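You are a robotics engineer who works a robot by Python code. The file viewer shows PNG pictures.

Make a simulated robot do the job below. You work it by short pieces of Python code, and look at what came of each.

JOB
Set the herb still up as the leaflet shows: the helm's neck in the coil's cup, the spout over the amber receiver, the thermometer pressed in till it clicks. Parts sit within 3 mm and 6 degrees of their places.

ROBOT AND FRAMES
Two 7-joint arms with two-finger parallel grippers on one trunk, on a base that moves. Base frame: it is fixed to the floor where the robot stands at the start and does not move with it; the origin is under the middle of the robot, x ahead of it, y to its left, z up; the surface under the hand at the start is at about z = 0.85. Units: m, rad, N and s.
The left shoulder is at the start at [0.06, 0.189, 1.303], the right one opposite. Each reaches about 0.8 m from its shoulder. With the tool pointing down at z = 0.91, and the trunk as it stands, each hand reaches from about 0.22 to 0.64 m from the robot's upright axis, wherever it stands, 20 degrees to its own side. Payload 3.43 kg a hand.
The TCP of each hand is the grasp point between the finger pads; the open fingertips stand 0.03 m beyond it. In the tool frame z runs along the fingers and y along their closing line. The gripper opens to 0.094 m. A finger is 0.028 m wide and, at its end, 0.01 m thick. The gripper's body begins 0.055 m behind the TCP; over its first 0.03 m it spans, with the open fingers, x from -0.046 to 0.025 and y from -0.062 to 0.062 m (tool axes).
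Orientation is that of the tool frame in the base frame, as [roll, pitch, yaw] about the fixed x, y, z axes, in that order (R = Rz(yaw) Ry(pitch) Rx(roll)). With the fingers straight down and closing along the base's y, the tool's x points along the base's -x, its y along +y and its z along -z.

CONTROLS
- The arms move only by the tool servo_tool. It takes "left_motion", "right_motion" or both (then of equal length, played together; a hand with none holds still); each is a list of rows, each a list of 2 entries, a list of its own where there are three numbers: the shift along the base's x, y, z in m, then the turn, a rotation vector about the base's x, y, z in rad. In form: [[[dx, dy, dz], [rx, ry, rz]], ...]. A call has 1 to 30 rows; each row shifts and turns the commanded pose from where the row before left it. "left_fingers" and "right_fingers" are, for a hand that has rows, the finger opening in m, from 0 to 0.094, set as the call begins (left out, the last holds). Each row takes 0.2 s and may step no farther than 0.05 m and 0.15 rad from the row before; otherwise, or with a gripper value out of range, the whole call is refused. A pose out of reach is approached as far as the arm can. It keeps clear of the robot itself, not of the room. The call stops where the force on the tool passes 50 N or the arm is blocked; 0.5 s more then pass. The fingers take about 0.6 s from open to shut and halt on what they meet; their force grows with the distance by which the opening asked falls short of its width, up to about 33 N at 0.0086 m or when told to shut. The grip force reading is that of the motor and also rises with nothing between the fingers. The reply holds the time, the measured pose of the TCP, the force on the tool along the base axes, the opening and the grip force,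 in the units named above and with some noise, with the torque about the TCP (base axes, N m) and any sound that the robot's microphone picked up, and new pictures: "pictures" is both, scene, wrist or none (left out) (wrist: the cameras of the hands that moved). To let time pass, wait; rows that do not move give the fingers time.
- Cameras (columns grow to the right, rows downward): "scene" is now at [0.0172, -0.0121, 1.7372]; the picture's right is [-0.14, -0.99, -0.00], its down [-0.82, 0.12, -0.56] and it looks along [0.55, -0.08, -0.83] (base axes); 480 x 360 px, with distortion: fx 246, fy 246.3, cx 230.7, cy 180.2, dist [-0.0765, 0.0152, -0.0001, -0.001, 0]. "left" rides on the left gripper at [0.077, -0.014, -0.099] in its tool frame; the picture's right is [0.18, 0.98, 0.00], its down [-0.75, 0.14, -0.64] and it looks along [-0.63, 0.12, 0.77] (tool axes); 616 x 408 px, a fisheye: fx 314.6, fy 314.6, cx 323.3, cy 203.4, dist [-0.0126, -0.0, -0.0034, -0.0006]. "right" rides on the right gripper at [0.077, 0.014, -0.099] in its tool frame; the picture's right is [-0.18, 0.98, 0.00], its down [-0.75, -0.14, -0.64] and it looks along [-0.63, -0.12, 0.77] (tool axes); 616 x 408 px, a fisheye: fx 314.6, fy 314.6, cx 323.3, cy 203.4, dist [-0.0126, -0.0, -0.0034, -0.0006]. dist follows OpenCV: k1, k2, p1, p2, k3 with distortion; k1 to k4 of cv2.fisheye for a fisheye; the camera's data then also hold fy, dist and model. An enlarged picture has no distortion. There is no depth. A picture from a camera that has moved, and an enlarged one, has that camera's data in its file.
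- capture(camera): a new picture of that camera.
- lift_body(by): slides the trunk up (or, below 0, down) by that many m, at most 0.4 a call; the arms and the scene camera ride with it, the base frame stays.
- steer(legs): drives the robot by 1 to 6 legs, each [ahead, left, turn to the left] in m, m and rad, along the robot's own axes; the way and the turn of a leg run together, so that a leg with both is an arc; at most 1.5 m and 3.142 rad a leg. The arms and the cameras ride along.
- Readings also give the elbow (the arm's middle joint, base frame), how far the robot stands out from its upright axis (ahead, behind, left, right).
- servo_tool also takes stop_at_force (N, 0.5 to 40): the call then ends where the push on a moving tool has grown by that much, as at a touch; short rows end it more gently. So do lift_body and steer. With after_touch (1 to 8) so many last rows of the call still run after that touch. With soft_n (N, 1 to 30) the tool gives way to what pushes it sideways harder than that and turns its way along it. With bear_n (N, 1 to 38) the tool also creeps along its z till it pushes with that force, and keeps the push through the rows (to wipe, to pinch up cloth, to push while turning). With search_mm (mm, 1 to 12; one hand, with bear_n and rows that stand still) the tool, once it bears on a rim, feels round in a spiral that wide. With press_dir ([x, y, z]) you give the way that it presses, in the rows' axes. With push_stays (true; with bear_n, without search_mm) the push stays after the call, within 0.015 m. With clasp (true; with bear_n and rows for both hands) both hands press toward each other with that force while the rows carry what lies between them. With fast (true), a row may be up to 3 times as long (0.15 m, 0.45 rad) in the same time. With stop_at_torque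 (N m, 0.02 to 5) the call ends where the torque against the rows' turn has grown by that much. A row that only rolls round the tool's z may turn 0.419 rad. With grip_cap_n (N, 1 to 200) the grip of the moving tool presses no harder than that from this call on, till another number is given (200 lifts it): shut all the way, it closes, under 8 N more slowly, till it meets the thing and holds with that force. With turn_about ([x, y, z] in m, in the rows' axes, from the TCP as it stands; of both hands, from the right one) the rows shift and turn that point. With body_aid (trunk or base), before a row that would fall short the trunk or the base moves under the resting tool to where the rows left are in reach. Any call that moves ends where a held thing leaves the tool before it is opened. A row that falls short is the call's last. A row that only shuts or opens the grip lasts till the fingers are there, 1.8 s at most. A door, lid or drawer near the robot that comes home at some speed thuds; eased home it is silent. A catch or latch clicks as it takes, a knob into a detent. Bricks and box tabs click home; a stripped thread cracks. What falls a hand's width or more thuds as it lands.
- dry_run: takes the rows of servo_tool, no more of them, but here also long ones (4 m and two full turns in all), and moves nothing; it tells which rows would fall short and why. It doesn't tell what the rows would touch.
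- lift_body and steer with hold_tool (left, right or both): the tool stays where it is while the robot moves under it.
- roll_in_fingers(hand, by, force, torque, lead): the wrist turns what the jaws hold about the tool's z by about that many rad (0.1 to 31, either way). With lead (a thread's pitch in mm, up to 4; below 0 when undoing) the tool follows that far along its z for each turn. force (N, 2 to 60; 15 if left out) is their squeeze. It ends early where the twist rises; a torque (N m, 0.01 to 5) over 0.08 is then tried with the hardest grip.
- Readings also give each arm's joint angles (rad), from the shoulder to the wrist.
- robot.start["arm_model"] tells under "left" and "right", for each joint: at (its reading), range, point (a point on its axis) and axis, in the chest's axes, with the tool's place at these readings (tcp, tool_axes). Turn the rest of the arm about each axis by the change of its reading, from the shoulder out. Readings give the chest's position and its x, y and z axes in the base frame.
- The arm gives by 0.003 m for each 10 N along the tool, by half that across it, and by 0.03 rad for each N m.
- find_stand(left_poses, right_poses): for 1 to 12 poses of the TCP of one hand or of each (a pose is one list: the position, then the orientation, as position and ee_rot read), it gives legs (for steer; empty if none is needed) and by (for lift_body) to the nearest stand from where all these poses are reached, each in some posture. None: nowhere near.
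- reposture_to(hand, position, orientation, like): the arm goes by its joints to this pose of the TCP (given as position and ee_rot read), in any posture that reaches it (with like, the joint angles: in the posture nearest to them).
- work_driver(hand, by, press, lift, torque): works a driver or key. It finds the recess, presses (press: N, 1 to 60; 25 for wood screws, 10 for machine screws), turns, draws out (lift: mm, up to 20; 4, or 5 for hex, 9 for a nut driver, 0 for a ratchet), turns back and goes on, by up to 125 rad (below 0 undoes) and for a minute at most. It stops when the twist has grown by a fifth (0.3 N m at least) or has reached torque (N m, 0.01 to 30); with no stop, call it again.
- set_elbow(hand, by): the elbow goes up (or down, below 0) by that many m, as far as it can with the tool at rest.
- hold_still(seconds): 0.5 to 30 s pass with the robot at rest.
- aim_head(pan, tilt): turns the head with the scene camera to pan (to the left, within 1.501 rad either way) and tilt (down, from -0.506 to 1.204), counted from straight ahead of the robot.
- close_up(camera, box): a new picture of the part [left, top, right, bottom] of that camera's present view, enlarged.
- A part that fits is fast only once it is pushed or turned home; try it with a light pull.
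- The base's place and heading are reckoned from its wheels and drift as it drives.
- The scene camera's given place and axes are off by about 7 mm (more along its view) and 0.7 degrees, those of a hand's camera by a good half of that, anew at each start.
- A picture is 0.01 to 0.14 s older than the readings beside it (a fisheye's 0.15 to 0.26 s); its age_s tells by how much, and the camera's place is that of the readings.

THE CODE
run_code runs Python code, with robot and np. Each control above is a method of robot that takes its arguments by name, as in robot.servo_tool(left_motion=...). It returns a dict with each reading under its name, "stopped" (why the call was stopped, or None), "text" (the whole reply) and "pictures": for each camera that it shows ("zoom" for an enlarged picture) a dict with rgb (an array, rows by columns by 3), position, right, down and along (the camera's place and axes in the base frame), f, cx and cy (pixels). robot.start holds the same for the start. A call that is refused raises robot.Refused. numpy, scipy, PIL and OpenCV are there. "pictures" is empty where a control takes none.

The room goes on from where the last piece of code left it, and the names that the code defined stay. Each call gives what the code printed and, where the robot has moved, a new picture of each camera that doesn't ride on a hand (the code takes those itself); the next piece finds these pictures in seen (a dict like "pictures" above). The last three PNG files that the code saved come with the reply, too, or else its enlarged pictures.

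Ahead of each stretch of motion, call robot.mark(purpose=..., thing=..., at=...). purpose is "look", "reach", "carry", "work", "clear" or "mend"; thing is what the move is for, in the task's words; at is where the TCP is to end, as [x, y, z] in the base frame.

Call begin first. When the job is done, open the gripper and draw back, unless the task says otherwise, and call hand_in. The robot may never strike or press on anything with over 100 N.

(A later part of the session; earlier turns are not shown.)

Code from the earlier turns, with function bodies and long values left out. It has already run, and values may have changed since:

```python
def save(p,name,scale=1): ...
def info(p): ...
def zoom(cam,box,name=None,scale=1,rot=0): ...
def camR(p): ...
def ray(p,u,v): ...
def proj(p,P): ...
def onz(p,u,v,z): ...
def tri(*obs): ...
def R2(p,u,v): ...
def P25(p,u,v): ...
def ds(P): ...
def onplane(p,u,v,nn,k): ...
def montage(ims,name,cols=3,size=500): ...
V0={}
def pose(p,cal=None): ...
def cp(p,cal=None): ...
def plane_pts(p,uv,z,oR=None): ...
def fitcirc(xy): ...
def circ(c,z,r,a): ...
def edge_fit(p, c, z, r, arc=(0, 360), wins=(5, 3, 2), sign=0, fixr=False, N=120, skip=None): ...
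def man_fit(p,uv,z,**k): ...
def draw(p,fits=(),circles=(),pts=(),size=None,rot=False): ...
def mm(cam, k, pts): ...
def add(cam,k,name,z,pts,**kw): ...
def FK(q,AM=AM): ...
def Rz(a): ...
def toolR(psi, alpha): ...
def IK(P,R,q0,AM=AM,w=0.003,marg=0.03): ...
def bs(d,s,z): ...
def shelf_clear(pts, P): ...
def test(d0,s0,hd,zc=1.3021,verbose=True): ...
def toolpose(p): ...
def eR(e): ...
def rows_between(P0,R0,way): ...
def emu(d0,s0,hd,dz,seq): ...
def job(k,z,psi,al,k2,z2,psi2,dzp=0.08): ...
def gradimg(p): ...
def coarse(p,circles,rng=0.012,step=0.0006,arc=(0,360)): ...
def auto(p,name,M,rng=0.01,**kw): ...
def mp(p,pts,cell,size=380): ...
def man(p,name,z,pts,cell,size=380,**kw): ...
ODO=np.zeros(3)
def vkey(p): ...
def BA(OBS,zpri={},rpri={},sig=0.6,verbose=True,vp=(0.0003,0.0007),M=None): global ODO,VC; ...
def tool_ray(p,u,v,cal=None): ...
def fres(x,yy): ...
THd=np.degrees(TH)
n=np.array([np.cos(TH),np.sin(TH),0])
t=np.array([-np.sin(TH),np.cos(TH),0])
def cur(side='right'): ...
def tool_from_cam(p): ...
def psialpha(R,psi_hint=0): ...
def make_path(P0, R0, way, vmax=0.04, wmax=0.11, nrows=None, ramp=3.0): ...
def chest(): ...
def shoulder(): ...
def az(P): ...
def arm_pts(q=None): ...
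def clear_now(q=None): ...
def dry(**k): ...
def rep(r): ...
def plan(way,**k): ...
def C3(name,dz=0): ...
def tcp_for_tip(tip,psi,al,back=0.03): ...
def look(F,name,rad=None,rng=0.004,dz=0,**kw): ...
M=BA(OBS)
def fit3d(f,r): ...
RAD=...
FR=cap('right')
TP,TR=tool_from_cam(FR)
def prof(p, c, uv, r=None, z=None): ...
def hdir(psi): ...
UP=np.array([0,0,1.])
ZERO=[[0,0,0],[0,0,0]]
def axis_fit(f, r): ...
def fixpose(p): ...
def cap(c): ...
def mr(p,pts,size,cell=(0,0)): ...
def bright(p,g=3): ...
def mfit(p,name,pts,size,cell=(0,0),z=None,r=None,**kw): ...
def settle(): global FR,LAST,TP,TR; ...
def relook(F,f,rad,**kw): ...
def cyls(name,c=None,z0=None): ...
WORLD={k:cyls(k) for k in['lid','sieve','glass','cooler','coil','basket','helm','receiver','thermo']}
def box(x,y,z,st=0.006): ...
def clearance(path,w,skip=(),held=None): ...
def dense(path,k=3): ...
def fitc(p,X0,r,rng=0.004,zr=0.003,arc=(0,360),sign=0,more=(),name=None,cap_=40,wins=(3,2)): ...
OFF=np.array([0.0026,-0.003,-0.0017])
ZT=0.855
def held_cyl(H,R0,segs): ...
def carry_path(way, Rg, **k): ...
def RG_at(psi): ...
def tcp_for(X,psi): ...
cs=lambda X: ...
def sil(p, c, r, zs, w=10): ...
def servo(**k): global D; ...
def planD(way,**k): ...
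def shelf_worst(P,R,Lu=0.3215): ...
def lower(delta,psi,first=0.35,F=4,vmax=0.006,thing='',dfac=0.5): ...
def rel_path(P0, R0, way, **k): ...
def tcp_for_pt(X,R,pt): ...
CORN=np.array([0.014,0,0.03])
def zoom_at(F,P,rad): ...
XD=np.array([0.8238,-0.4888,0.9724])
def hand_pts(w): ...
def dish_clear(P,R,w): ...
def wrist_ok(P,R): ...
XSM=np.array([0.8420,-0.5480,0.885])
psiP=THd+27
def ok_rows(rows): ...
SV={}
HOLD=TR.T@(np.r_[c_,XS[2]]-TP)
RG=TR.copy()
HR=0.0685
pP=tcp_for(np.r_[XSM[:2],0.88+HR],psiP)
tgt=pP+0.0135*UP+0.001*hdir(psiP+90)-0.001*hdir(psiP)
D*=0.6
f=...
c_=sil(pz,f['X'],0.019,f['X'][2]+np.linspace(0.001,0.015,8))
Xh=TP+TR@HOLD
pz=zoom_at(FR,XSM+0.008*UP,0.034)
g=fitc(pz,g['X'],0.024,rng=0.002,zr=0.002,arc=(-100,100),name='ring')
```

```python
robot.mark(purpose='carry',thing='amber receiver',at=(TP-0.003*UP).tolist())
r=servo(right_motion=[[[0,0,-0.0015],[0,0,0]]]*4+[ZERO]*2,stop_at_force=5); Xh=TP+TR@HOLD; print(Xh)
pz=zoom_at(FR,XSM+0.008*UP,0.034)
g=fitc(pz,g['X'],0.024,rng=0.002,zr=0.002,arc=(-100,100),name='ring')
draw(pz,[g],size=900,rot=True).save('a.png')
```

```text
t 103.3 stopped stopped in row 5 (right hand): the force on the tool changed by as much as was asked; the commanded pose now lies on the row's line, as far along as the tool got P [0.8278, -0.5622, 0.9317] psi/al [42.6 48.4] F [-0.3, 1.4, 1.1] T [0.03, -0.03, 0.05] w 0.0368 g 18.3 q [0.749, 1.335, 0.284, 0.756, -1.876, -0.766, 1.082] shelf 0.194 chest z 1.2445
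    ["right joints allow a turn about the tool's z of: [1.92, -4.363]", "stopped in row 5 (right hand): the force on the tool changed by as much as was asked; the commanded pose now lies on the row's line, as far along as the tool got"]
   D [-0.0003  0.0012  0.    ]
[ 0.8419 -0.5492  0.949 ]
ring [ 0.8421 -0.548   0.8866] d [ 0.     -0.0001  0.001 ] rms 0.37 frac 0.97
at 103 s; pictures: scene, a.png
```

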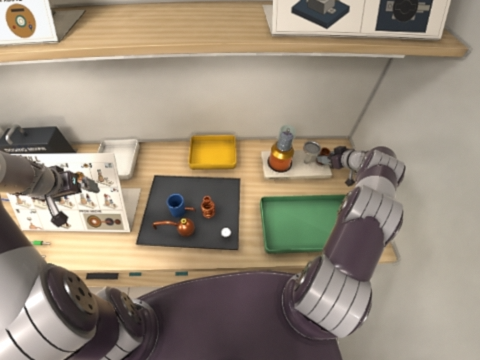

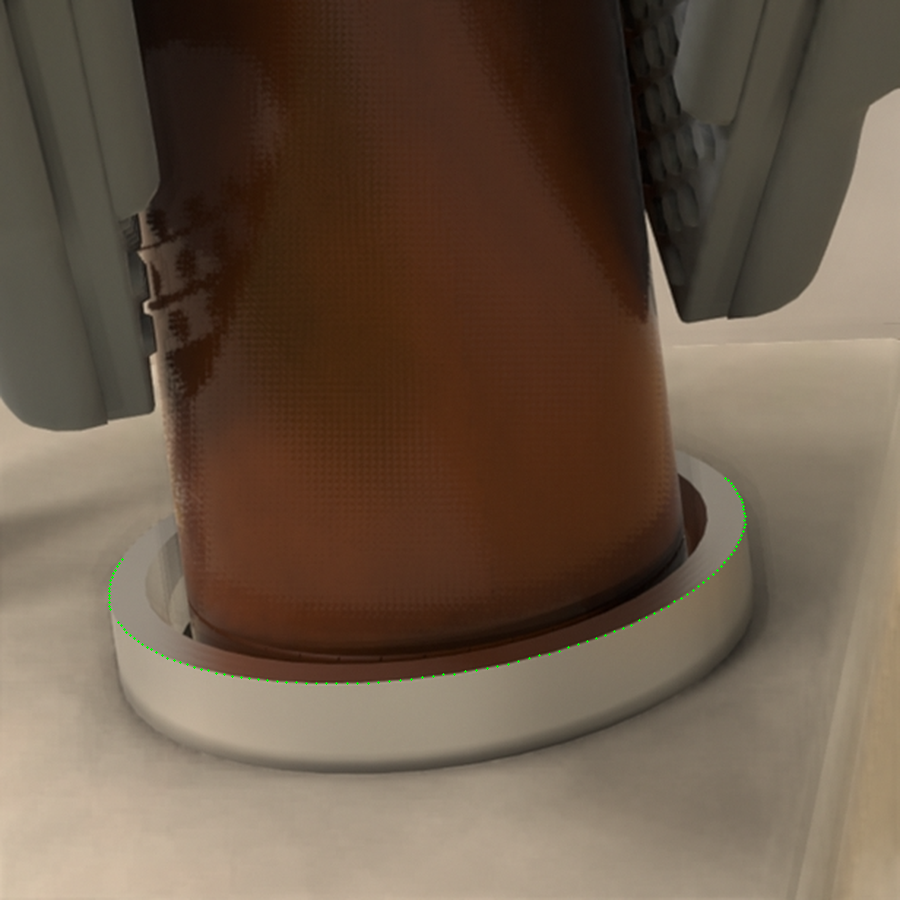

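```python
XRC=np.array([0.8421,-0.5485,0.948])
back=TP-0.045*hdir(psiP)+0.012*UP
robot.mark(purpose='clear',thing='amber receiver',at=back.tolist())
r=servo(right_motion=[ZERO]+plan([(TP-0.02*hdir(psiP)+0.002*UP,psiP,48.3),(back,psiP,48.3)],vmax=0.018,ramp=1.5)+[ZERO],right_fingers=0.049,grip_cap_n=200); D*=0.6
WORLD['receiver']=cyls('receiver',XRC,0.88)
pz=zoom_at(FR,XRC-0.02*UP+0.02*t,0.08)
montage([draw(pz,circles=[(XRC,0.948,0.019),(XD,XD[2],0.034)],size=800,rot=True),draw(V0['left','cooler'],size=800),draw(V0['left','neck'],size=800),draw(V0['right','neck'],size=800)],'a.png',2,800)
```

```text
t 105.2 stopped None P [0.7947, -0.5923, 0.9422] psi/al [42.6 48.4] F [0.1, 0.1, 0.6] T [-0.03, 0.0, 0.0] w 0.0488 g 0.0 q [0.827, 1.19, 0.386, 0.881, -1.84, -0.792, 0.949] shelf 0.197 chest z 1.2446
    ["right joints allow a turn about the tool's z of: [2.094, -4.189]"]
   D [-0.0002  0.0007  0.0015]
at 105 s; pictures: scene, a.png
```

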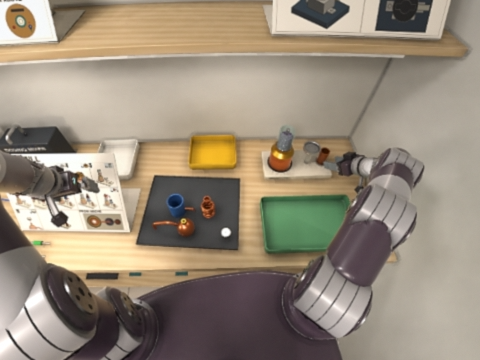

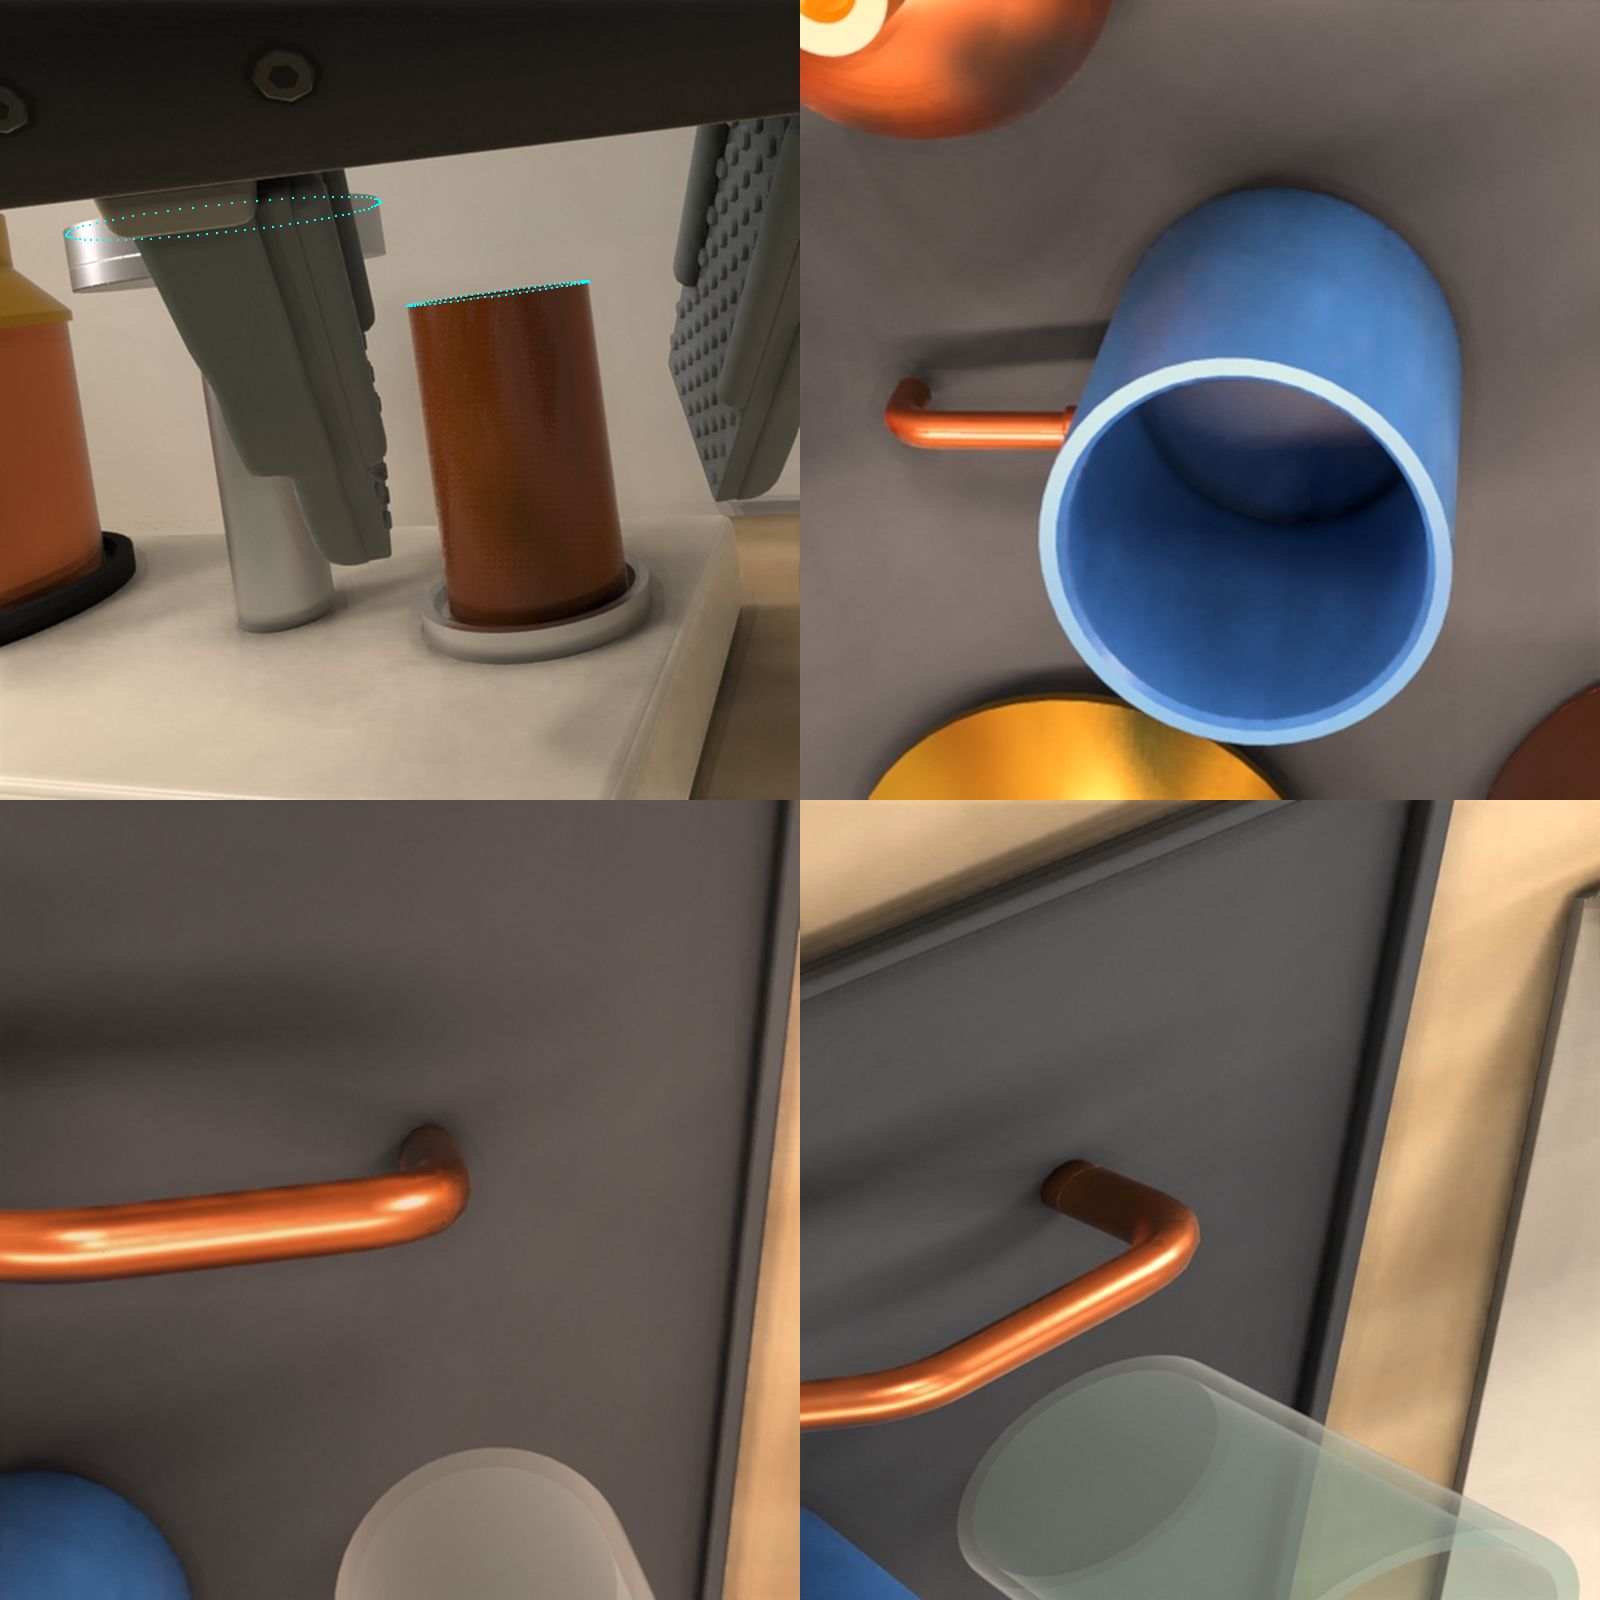

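```python
def st0(p):
    q=cp(p); Q=Rz(ODO[2]); q.update(position=Q@q['position']+[ODO[0],ODO[1],0]+OFF,right=Q@q['right'],down=Q@q['down'],along=Q@q['along']); return q
def ob(p,uv): return (p,)+tuple(uv[0])
pl=V0['left','cooler']; ps1=SV['spout1']
SP,e=tri(ob(st0(pl),mp(pl,[(913,393)],(1,0),800)),ob(cp(ps1),mr(ps1,[(1012,1070)],600,(1,1)))); v=SP-C3('cooler.top'); print('spout tip',SP,e,np.hypot(*v[:2]),np.degrees(np.arctan2(v[1],v[0])),SP[2]-ZT)
a,b=V0['left','neck'],V0['right','neck']
NK,e=tri(ob(st0(a),mp(a,[(427,1150)],(0,1),800)),ob(st0(b),mp(b,[(1068,1184)],(1,1),800)),ob(cp(SV['neck1']),mr(SV['neck1'],[(358,1105)],600,(0,1)))); v=NK-C3('helm.top'); print('neck tip',NK,e,np.hypot(*v[:2]),np.degrees(np.arctan2(v[1],v[0])),NK[2]-ZT)
AZB=-72.9
WORLD['neck']=[('neck',C3('helm.top')[:2]+u*v[:2]/np.hypot(*v[:2]),0.006,ZT,ZT+0.062) for u in np.arange(0.03,0.121,0.01)]
S=C3('cooler.top'); v=SP-S; dC=AZB-np.degrees(np.arctan2(v[1],v[0])); print('turn',dC)
for al in(30,36,42):
  for pb in(5,12):
    psiS=THd+pb; gS=tcp_for_tip(S-0.021*UP+0.006*hdir(psiS),psiS,al); preS=gS+0.05*UP-0.012*hdir(psiS); psiP=psiS+dC
    path=make_path(TP+D,TR,[(bs(0.53,-0.72,0.975),THd+22,46),(bs(0.44,-0.48,1.02),THd+pb+2,al+2),(bs(0.43,-0.28,1.025),psiS,al),(preS,psiS,al)],vmax=0.048,nrows=14)
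    pP=tcp_for_tip(np.r_[XD[:2],0.964+0.075-0.021]+0.006*hdir(psiP),psiP,al)
    p2=make_path(gS,toolR(psiS,al),[(gS+0.05*UP,psiS,al),(bs(0.47,-0.30,1.06),psiS,al),(bs(0.49,-0.52,1.07),psiP,al),(bs(0.57,-0.68,1.07),psiP,al),(pP+0.022*UP,psiP,al),(pP,psiP,al)],nrows=14,vmax=0.05)
    print(al,pb,clearance([(gS,toolR(psiS,al))],0.08,skip=['cooler']),clearance([(pP,toolR(psiP,al))],0.074),shelf_worst(pP+0.025*UP,toolR(psiP,al)),dry(right_motion=rows_between(TP+D,TR,path+[(gS,toolR(psiS,al))]+p2)))
```

```text
spout tip [ 0.4924 -0.1037  0.8609] [0.0002, 0.0002] 0.06116556282899734 -77.5802045297718 0.005915591635767492
neck tip [0.3893 0.01   0.8554] [0.0013, 0.0017, 0.0008] 0.11405928063472438 102.61639527651317 0.00037072269275806313
turn 4.6802045297718
30 5 {} {} 0.081 every row is in reach
30 12 {} {} 0.081 every row is in reach
36 5 {} {} 0.097 every row is in reach
36 12 {} {} 0.097 every row is in reach
42 5 {} {} 0.115 every row is in reach
42 12 {} {} 0.114 every row is in reach
at 105 s; pictures: scene
```

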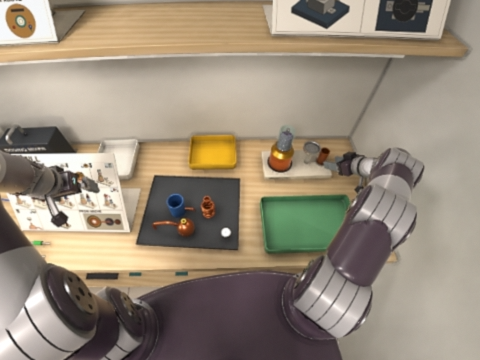

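```python
al=34; pb=8
psiS=THd+pb; gS=tcp_for_tip(S-0.021*UP+0.006*hdir(psiS),psiS,al); preS=gS+0.05*UP-0.012*hdir(psiS); psiP=psiS+dC
path=make_path(TP+D,TR,[(bs(0.53,-0.72,0.975),THd+22,46),(bs(0.44,-0.48,1.02),THd+pb+2,al+3),(bs(0.425,-0.28,1.02),psiS,al),(preS,psiS,al)],vmax=0.044)
pP=tcp_for_tip(np.r_[XD[:2],0.964+0.075-0.021]+0.006*hdir(psiP),psiP,al)
p2=[(P,toolR(psiP,al)) for P in(gS+0.05*UP,bs(0.51,-0.25,1.01),bs(0.515,-0.5,1.06),bs(0.57,-0.68,1.07),pP+0.022*UP,pP)]
print(clearance(dense(path),0.08),clearance(dense(path),0.05))
rows=rows_between(TP+D,TR,path)+[ZERO]*2; tx=dry(right_motion=rows_between(TP+D,TR,path+[(gS,toolR(psiS,al))]+p2)); print(len(rows),ok_rows(rows),tx)
if tx.startswith('every') and ok_rows(rows):
    robot.mark(purpose='reach',thing='cooler',at=gS.tolist())
    r=servo(right_motion=rows,right_fingers=0.078); print(TP-preS); D*=0.6
    pz=zoom_at(FR,S-0.035*UP-0.018*t,0.07); f=fitc(pz,S,0.029,name='cooler',more=[(-0.0015,0.0255)]); XS=f['X']
    draw(pz,[f],pts=[SP+XS-S],size=1000,rot=True).save('a.png')
```

```text
{} {}
21 True every row is in reach
t 110.3 stopped None P [0.4601, -0.051, 0.9833] psi/al [24.3 33.7] F [0.5, 0.1, -0.5] T [0.0, -0.02, 0.01] w 0.0778 g 0.1 q [-0.831, 0.771, 0.414, 1.541, 1.531, -0.419, -0.806] shelf 0.249 chest z 1.2473
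    ["right joints allow a turn about the tool's z of: [4.712, -2.269]"]
   D [-0.0017 -0.0022  0.0009]
[ 0.0017  0.0022 -0.0009]
cooler [ 0.4806 -0.0431  0.9298] d [ 0.0014  0.0009 -0.0006] rms 0.35 frac 0.97
at 110 s; pictures: scene, a.png
```

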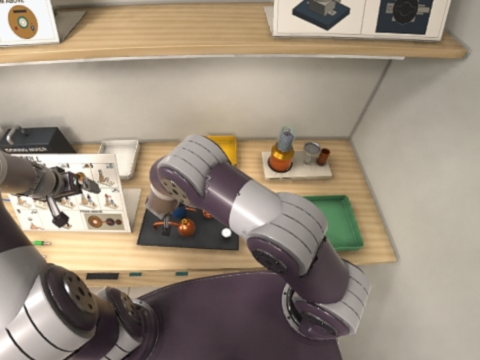

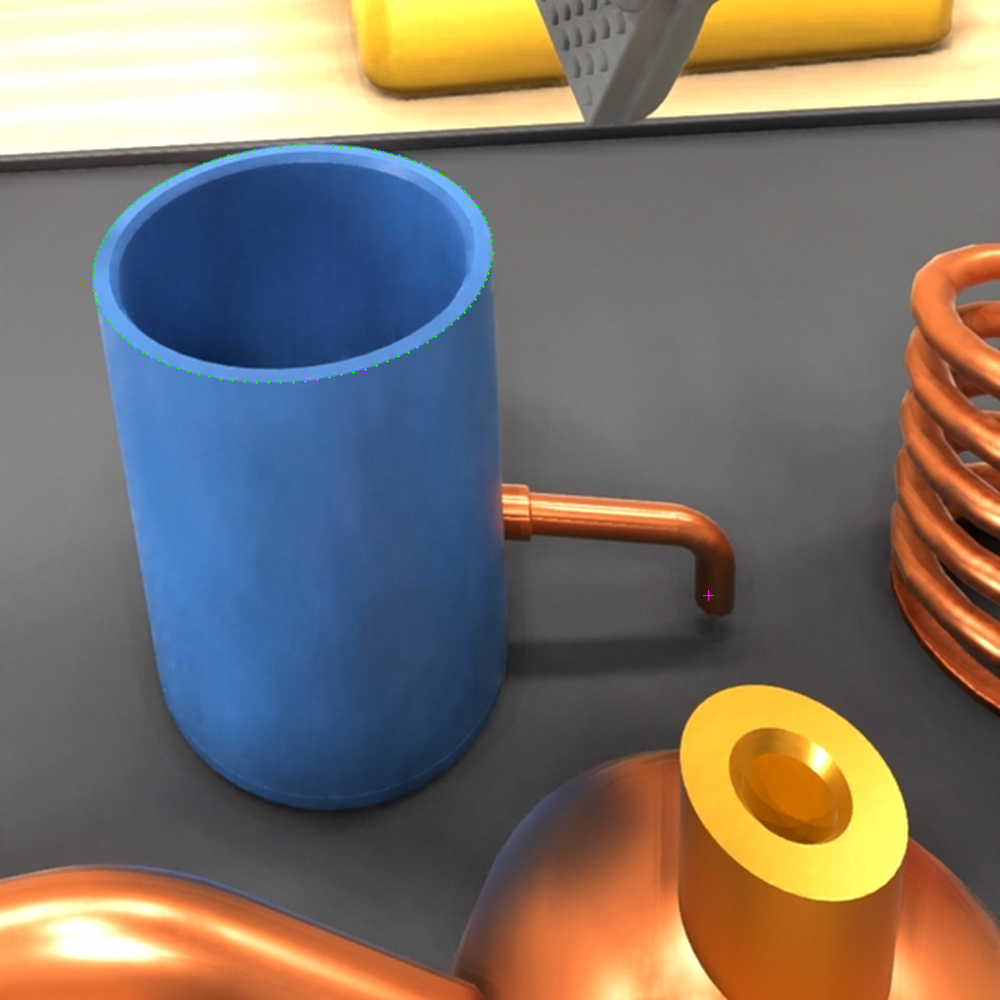

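```python
X=plane_pts(pz,mr(pz,[(714,598)],1000),XS[2]-0.069)[0]; v=X-XS; print(np.hypot(*v[:2]),np.degrees(np.arctan2(v[1],v[0])))
SV['helm3']=zoom_at(FR,C3('helm.top',-0.01),0.025); fh=fitc(SV['helm3'],C3('helm.top'),0.008,name='helm collar',sign=-1)
for r0 in(0.003,0.0044): e=edge_fit(SV['helm3'],fh['X'][:2],fh['X'][2]-(0.001 if r0<0.004 else 0),r0,wins=(12,4,2),arc=(90,270) if r0<0.004 else (0,360)); print(e['r'],e['frac'])
gS=tcp_for_tip(XS-0.021*UP+0.006*hdir(psiS),psiS,al)
robot.mark(purpose='reach',thing='cooler',at=gS.tolist())
r=servo(right_motion=planD([(gS,psiS,al)],vmax=0.015,ramp=2)); print(TP-gS)
r=servo(right_motion=[ZERO],right_fingers=0.0)
pz=zoom_at(FR,XS-0.035*UP-0.018*t,0.07); f=fitc(pz,XS,0.029,rng=0.003,name='cooler',more=[(-0.0015,0.0255)]); Xc=f['X']
draw(pz,[f],pts=[X+Xc-XS],circles=[(Xc,Xc[2]-0.075,0.029)],size=1000,rot=True).save('a.png')
```

```text
0.06181882511915921 -78.47561210536918
helm collar [ 0.4151 -0.1004  0.9301] d [ 0.0009  0.0009 -0.0002] rms 0.12 frac 1.00
0.003059615708950649 1.0
0.004351818895792598 0.9833333333333333
t 112.1 stopped None P [0.4701, -0.0488, 0.9336] psi/al [23.7 34. ] F [0.1, -1.2, 1.2] T [0.02, -0.03, 0.01] w 0.0778 g 0.0 q [-0.812, 0.909, 0.464, 1.395, 1.424, -0.421, -0.7] shelf 0.25 chest z 1.2473
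    ["right joints allow a turn about the tool's z of: [4.712, -2.443]"]
   D [0.0007 0.0014 0.    ]
[-0.0007 -0.0014 -0.    ]
t 113.1 stopped None P [0.4698, -0.0477, 0.9337] psi/al [23.7 34.1] F [0.2, 0.1, 0.1] T [0.03, -0.05, 0.01] w 0.0564 g 32.6 q [-0.815, 0.913, 0.454, 1.398, 1.438, -0.424, -0.712] shelf 0.25 chest z 1.2473
    ["right joints allow a turn about the tool's z of: [4.712, -2.443]"]
   D [ 0.001   0.0003 -0.0001]
cooler [ 0.48   -0.0434  0.9308] d [-0.0007 -0.0004  0.001 ] rms 0.48 frac 0.66
at 113 s; pictures: scene, a.png
```

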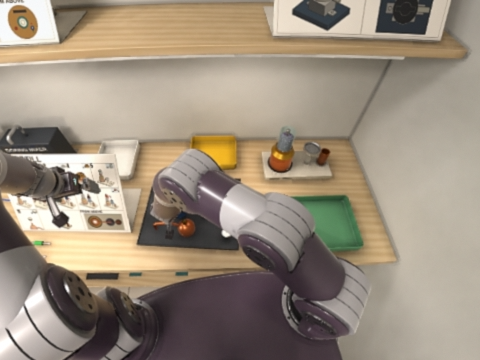

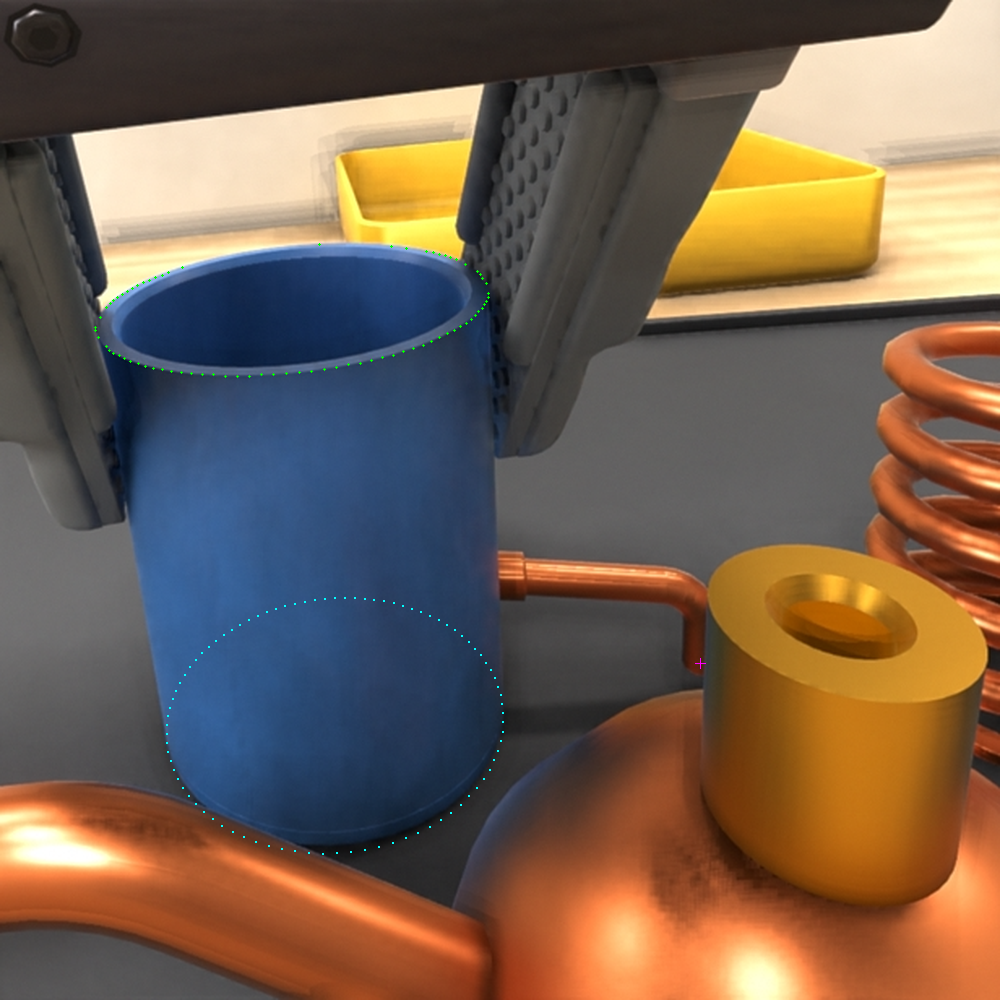

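```python
HOLD=TR.T@((Xc+XS)/2-TP); print(HOLD); HOLD[1]=0; RG=TR.copy(); del WORLD['cooler']
psiS=psialpha(TR)[0]; psiP=psiS+(AZB+78.1); SPT=TR.T@(np.r_[Xc[:2]+0.0618*hdir(-78.1)[:2],Xc[2]-0.069]-TP)
pre=tcp_for(XD+(0.075+0.012)*UP,psiP)
way=[(TP+0.035*UP+0.008*n,psiS),(bs(0.505,-0.23,1.02),psiS+1),(bs(0.515,-0.48,1.07),psiP-1),(bs(0.565,-0.675,1.072),psiP),(pre,psiP)]
path=carry_path(way,RG,vmax=0.04)
held=np.r_[held_cyl(HOLD,TR,[(0.029,0),(0.029,-0.04),(0.029,-0.075)]),[SPT+TR.T@x for x in([0,0,0],[0,0,0.018],[0,0.015,0.02],0.004*hdir(-78))]]
print(clearance(dense(path),0.058,held=held),min(shelf_worst(*x) for x in path))
rows=rows_between(TP+D,TR,path)+[ZERO]*2; tx=dry(right_motion=rows+[[[0,0,-0.025],[0,0,0]]]); print(len(rows),ok_rows(rows),tx)
```

```text
[-0.0075 -0.0001  0.0092]
{('dish', 'held'): 0.012, ('tray', 'held'): 0.002} 0.095
23 True every row is in reach
at 113 s; pictures: scene
```

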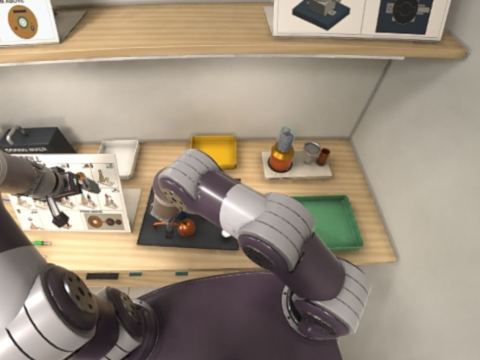

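```python
robot.mark(purpose='carry',thing='cooler',at=pre.tolist())
r=servo(right_motion=rows); print(TP-pre); D*=0.6
Xh=TP+TR@HOLD
pz=zoom_at(FR,XD+0.025*UP-0.015*t,0.075)
f=fitc(pz,Xh,0.029,rng=0.002,zr=0.002,name='cooler',more=[(-0.0015,0.0255)])
g=fitc(pz,XD,0.034,rng=0.003,zr=0.002,arc=(-105,105),name='dish',more=[(0,0.0315)])
print(sil(pz,Xh,0.029,Xh[2]-np.linspace(0.06,0.07,6)))
draw(pz,[f,g],pts=[TP+TR@SPT],circles=[(XRC,0.948,0.019)],size=1100,rot=True).save('a.png')
```

```text
t 118.4 stopped None P [0.8135, -0.4951, 1.0614] psi/al [28.9 34.3] F [-0.7, 0.1, -1.2] T [-0.01, 0.02, 0.0] w 0.0564 g 33.0 q [0.531, 0.592, 0.892, 0.672, 0.653, 0.578, -1.11] shelf 0.1 chest z 1.2437
    ["right joints allow a turn about the tool's z of: [4.363, -2.094]"]
   D [0.0003 0.0008 0.0014]
[-0.0003 -0.0008 -0.0014]
cooler [ 0.8236 -0.4899  1.0583] d [ 0.0001 -0.0003  0.0003] rms 0.58 frac 0.62
dish [ 0.8236 -0.4862  0.9716] d [-0.0002  0.0026 -0.0008] rms 0.22 frac 0.93
lateral 0.0003 dr -0.0001
[ 0.8234 -0.4893]
at 118 s; pictures: scene, a.png
```

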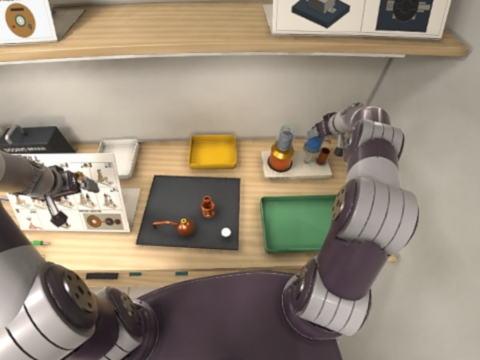

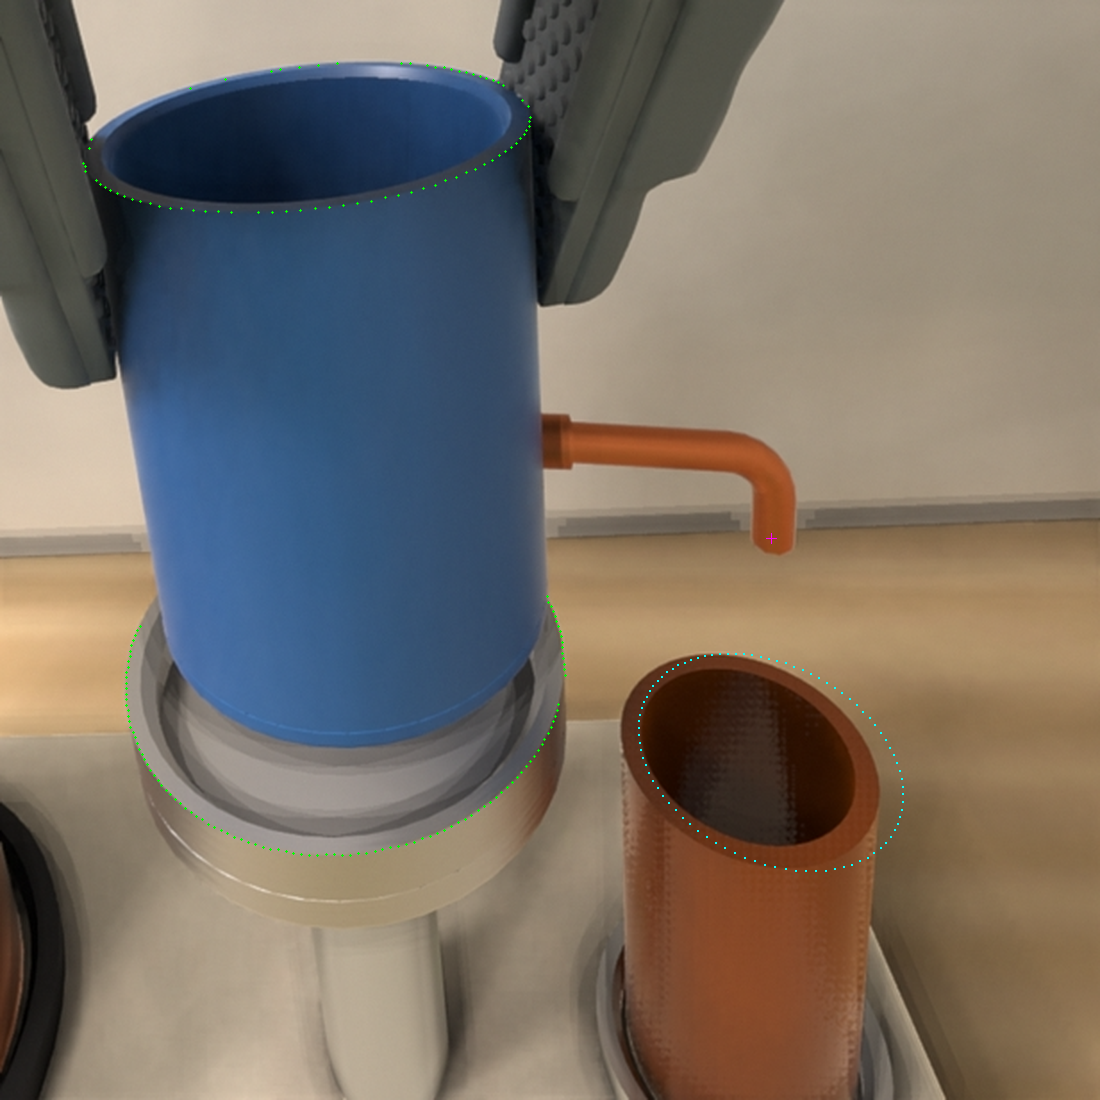

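```python
r=lower([0.0001,0.0035,-0.0235],psiP,thing='cooler',F=4.5,vmax=0.005,first=0.3)
Xh=TP+TR@HOLD
pz=zoom_at(FR,XD+0.02*UP-0.015*t,0.075)
g=fitc(pz,g['X'],0.034,rng=0.003,zr=0.002,arc=(-105,105),name='dish',more=[(0,0.0315)])
print(sil(pz,Xh,0.029,Xh[2]-np.linspace(0.05,0.06,6)),Xh)
e=fitc(pz,XRC+g['X']-XD,0.019,rng=0.002,zr=0.002,name='receiver',more=[(0,0.0155)]); print('tip',TP+TR@SPT)
draw(pz,[g,e],pts=[TP+TR@SPT],size=1000,rot=True).save('a.png')
```

```text
t 120.5 stopped stopped in row 8 (right hand): the force on the tool changed by as much as was asked; the commanded pose now lies on the row's line, as far along as the tool got P [0.8136, -0.4925, 1.0434] psi/al [28.8 34.3] F [0.1, -0.4, 1.3] T [0.02, 0.01, 0.01] w 0.0564 g 32.8 q [0.524, 0.634, 0.904, 0.651, 0.672, 0.546, -1.133] shelf 0.114 chest z 1.2437
    ["right joints allow a turn about the tool's z of: [4.363, -2.094]", "stopped in row 8 (right hand): the force on the tool changed by as much as was asked; the commanded pose now lies on the row's line, as far along as the tool got"]
   D [0.0001 0.0011 0.    ]
left to go [ 0.      0.0009 -0.0055] part [ 0.8236 -0.487   1.04  ]
dish [ 0.8236 -0.4887  0.9733] d [ 0.0001 -0.0024  0.0017] rms 0.27 frac 0.95
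lateral -0.0003 dr 0.0001
[ 0.8237 -0.4873] [ 0.8236 -0.487   1.04  ]
receiver [ 0.8428 -0.5481  0.9483] d [ 0.0009  0.0003 -0.0006] rms 0.19 frac 0.97
tip [ 0.8416 -0.5464  0.9715]
at 121 s; pictures: scene, a.png
```

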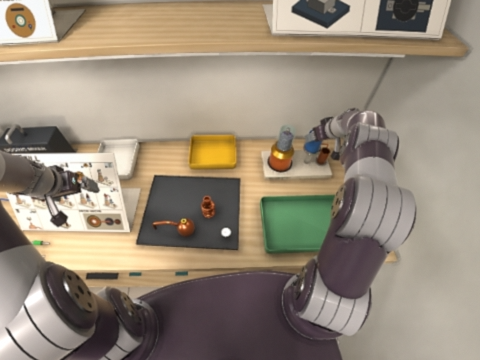

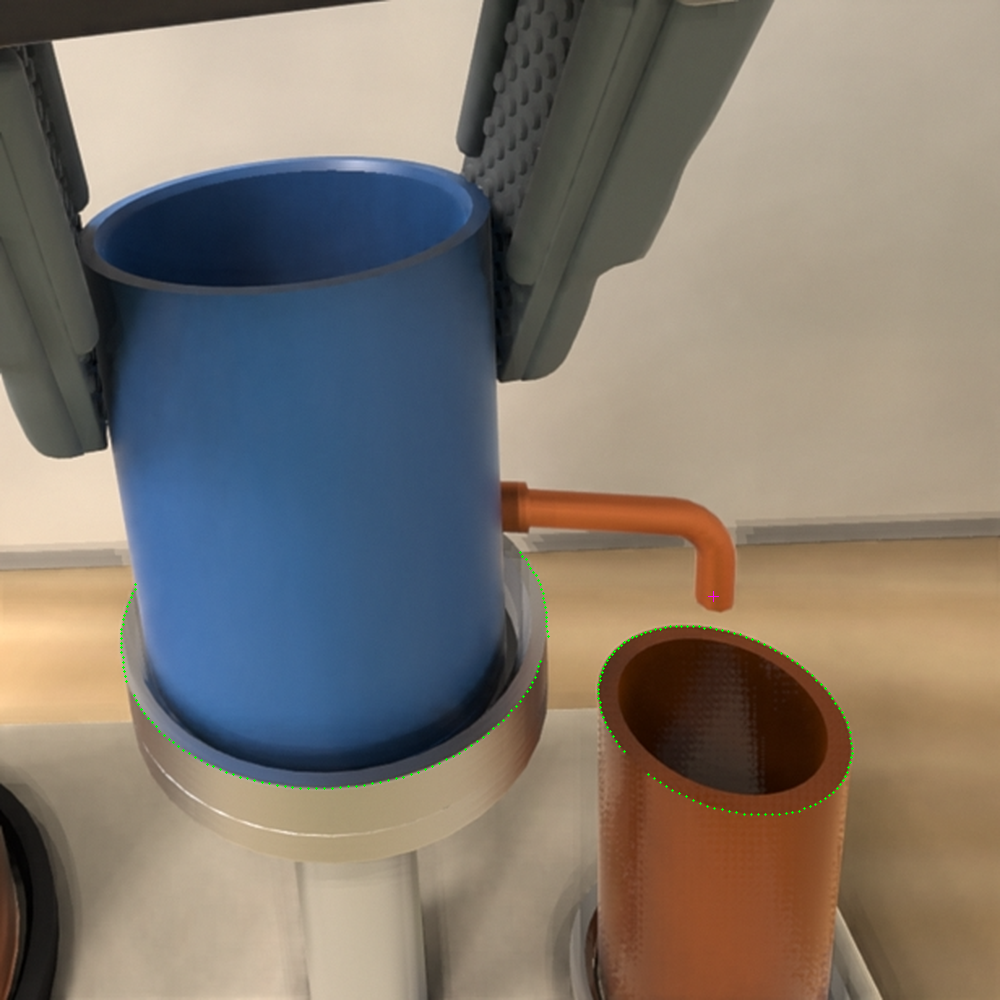

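```python
robot.mark(purpose='carry',thing='cooler',at=(TP+[0,-0.0013,0]).tolist())
r=servo(right_motion=[[[0.0001,-0.0010,0],[0,0,0]],[[0,-0.0006,0],[0,0,0]],ZERO,ZERO])
Xh=TP+TR@HOLD
pz=zoom_at(FR,XD+0.02*UP-0.015*t,0.075)
g=fitc(pz,g['X'],0.034,rng=0.003,zr=0.002,arc=(-105,105),name='dish',more=[(0,0.0315)])
print(sil(pz,Xh,0.029,Xh[2]-np.linspace(0.05,0.06,6)),Xh)
draw(pz,[g],pts=[TP+TR@SPT],size=700,rot=True).save('a.png')
```

```text
t 121.4 stopped None P [0.8137, -0.4941, 1.0425] psi/al [28.7 34.2] F [-0.4, 1.2, 1.0] T [0.06, 0.03, 0.0] w 0.0564 g 33.3 q [0.525, 0.637, 0.901, 0.649, 0.67, 0.548, -1.133] shelf 0.113 chest z 1.2437
    ["right joints allow a turn about the tool's z of: [4.363, -2.094]"]
   D [0.0001 0.0011 0.0009]
dish [ 0.8234 -0.4895  0.9724] d [-0.0002 -0.0008 -0.0009] rms 0.31 frac 0.96
lateral -0.0003 dr 0.0002
[ 0.8238 -0.4889] [ 0.8237 -0.4886  1.0391]
at 121 s; pictures: scene, a.png
```

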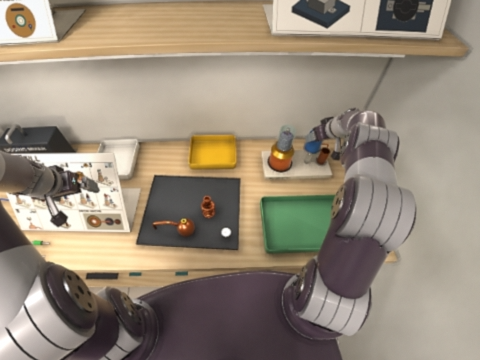

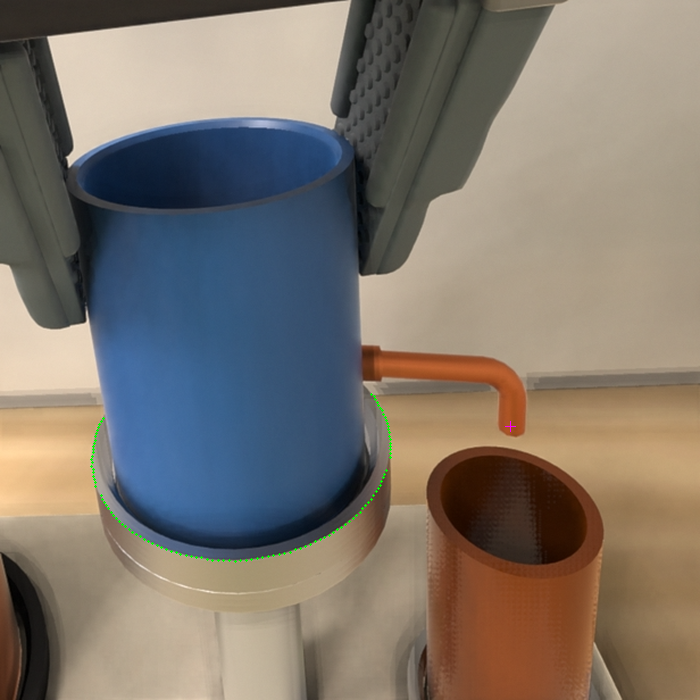

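```python
XC=np.array([0.8238,-0.4882,1.0393])
up=TP+0.03*UP-0.03*hdir(psiP)
robot.mark(purpose='clear',thing='cooler',at=up.tolist())
r=servo(right_motion=[ZERO]+plan([(up,psiP,35)],vmax=0.02,ramp=1.5),right_fingers=0.074); D*=0.6
WORLD['cooler']=cyls('cooler',XC,XC[2]-0.075)+[('sp',XC[:2]+u*hdir(AZB)[:2],0.004,0.968,0.99) for u in(0.035,0.045,0.055,0.062)]
S=C3('coil.top')
for al in(40,44):
  for pb in(3,10):
    psiS=THd+pb; gS=tcp_for_pt(S-0.017*UP,toolR(psiS,al),CORN); preS=gS+0.04*UP-0.012*hdir(psiS); psiP=psiS+5
    path=make_path(TP+D,TR,[(TP-0.06*hdir(psiP),THd+12,37),(bs(0.46,-0.48,1.055),THd+pb+3,al),(preS,psiS,al)],vmax=0.042)
    pP=tcp_for_pt(XC+(0.098-0.071-0.017)*UP,toolR(psiP,al),CORN)
    p2=make_path(gS,toolR(psiS,al),[(gS+0.05*UP,psiS,al),(bs(0.48,-0.47,1.12),psiP,al),(bs(0.56,-0.675,1.165),psiP,al),(pP+0.083*UP,psiP,al)],nrows=12,vmax=0.05)
    print(al,pb,clearance(dense(path+[(gS,toolR(psiS,al))]),0.045,skip=['coil']),clearance([(pP,toolR(psiP,al))],0.04),shelf_worst(pP+0.083*UP,toolR(psiP,al)),dry(right_motion=rows_between(TP+D,TR,path+[(gS,toolR(psiS,al))]+p2+[(pP,toolR(psiP,al))])))
```

```text
t 123.0 stopped None P [0.7886, -0.5072, 1.0724] psi/al [29.3 34.8] F [0.4, -0.4, 1.5] T [-0.04, -0.01, -0.03] w 0.0736 g 0.1 q [0.565, 0.438, 1.012, 0.744, 0.721, 0.565, -1.215] shelf 0.109 chest z 1.2437
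    ["right joints allow a turn about the tool's z of: [4.538, -1.92]"]
   D [-0.0011 -0.0002  0.001 ]
40 3 {('cooler', 'fing'): 0.01} {('cooler', 'fing'): 0.01} 0.037 right hand would fall short: row 9, 10, 11, 12, 13, 14, 15, 16, 17, 18, 19, 20, 21, 22, 23 (row 9: joint 2, 5 at its end (1 is at the shoulder); short by 0.012 m and 0.017 rad; another posture of the arm reaches the last pose)
40 10 {('cooler', 'fing'): 0.01} {('cooler', 'fing'): 0.01} 0.035 right hand would fall short: row 10, 11, 12, 13, 14, 15, 16, 17, 18, 19, 20, 21, 22 (row 10: joint 2, 5 at its end (1 is at the shoulder); short by 0.006 m and 0.0 rad; another posture of the arm reaches the last pose)
44 3 {('cooler', 'fing'): 0.01} {('cooler', 'fing'): 0.01} 0.053 right hand would fall short: row 9, 10, 11, 12, 13, 14, 15, 16, 17, 18, 19, 20, 21, 22, 23 (row 9: joint 2, 5 at its end (1 is at the shoulder); short by 0.019 m and 0.017 rad; another posture of the arm reaches the last pose)
44 10 {('cooler', 'fing'): 0.01} {('cooler', 'fing'): 0.01} 0.051 right hand would fall short: row 10, 11, 12, 13, 14, 15, 16, 17, 18, 19, 20, 21, 22 (row 10: joint 2, 5, 7 at its end (1 is at the shoulder); short by 0.014 m and 0.0 rad; another posture of the arm reaches the last pose)
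at 123 s; pictures: scene
```

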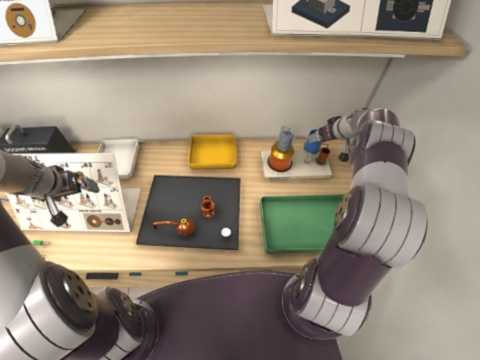

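```python
def try_coil(al,pb,mids,verbose=True):
    psiS=THd+pb; gS=tcp_for_pt(S-0.017*UP,toolR(psiS,al),CORN); preS=gS+0.04*UP-0.012*hdir(psiS); psiP=psiS+5
    path=make_path(TP+D,TR,mids+[(preS,psiS,al)],vmax=0.042)
    pP=tcp_for_pt(XC+(0.098-0.071-0.017)*UP,toolR(psiP,al),CORN)
    p2=make_path(gS,toolR(psiS,al),[(gS+0.05*UP,psiS,al),(bs(0.48,-0.47,1.12),psiP,al),(bs(0.56,-0.675,1.165),psiP,al),(pP+0.083*UP,psiP,al)],nrows=11,vmax=0.05)
    tx=dry(right_motion=rows_between(TP+D,TR,path+[(gS,toolR(psiS,al))]+p2+[(pP,toolR(psiP,al))]))
    print(al,pb,len(path),shelf_worst(pP+0.083*UP,toolR(psiP,al)),tx[:170]); return path,gS,preS,psiS,psiP
m1=bs(0.56,-0.66,1.07); m2=bs(0.50,-0.53,1.06); m3=bs(0.45,-0.42,1.04)
for pb in(15,22):
    try_coil(44,pb,[(m1,THd+5,33),(m2,az(m2),35),(m3,az(m3),41)])
    try_coil(44,pb,[(m1,THd+10,28),(m2,THd+12,22),(m3,THd+pb-5,26)])
try_coil(44,5,[(m1,THd+10,28),(m2,THd+6,22),(m3,THd+5,28)]);
```

```text
44 15 15 0.049 every row is in reach
44 15 15 0.049 every row is in reach
44 22 15 0.045 every row is in reach
44 22 15 0.045 every row is in reach
44 5 15 0.053 every row is in reach
at 123 s; pictures: scene
```

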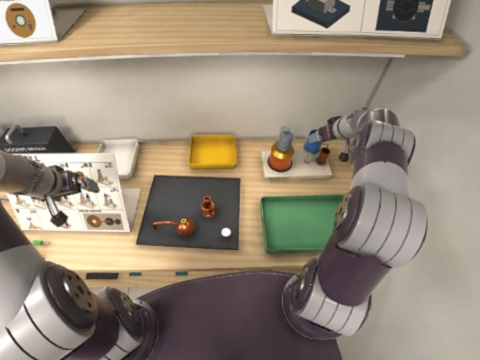

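```python
al=44; path,gS,preS,psiS,psiP=try_coil(al,15,[(m1,THd+5,33),(m2,az(m2),35),(m3,az(m3),41)])
print(clearance(dense(path),0.074),clearance(dense(path)[4:],0.045))
rows=rows_between(TP+D,TR,path)+[ZERO]*2; print(ok_rows(rows))
robot.mark(purpose='reach',thing='coil',at=gS.tolist())
r=servo(right_motion=rows,right_fingers=0.045); print(TP-preS); D*=0.6
pz=zoom_at(FR,S-0.045*UP,0.07); pc=zoom_at(FR,S-0.008*UP,0.022); f=fitc(pc,S,0.0115,name='cup',more=[(0,0.0095)]); XS=f['X']
montage([draw(pz,circles=[(XS,XS[2]-0.098,0.024),(XS,XS[2]-0.016,0.0115)],size=900,rot=True),draw(pc,[f],size=900,rot=True)],'a.png',2,900)
```

```text
44 15 15 0.049 every row is in reach
{('cooler', 'fing'): 0.016} {('cooler', 'fing'): 0.014}
True
t 127.7 stopped None P [0.4854, -0.1705, 1.006] psi/al [30.6 44.2] F [0.9, 0.8, 0.2] T [0.02, -0.02, -0.01] w 0.0448 g 0.0 q [-0.642, 0.016, 1.372, 1.436, 0.773, -0.515, -0.318] shelf 0.28 chest z 1.2458
    ["right joints allow a turn about the tool's z of: [3.491, -2.967]"]
   D [-0.0011  0.0027  0.0016]
[ 0.0011 -0.0027 -0.0016]
cup [ 0.5053 -0.1551  0.9532] d [ 0.0015  0.001  -0.0001] rms 0.36 frac 0.95
at 128 s; pictures: scene, a.png
```

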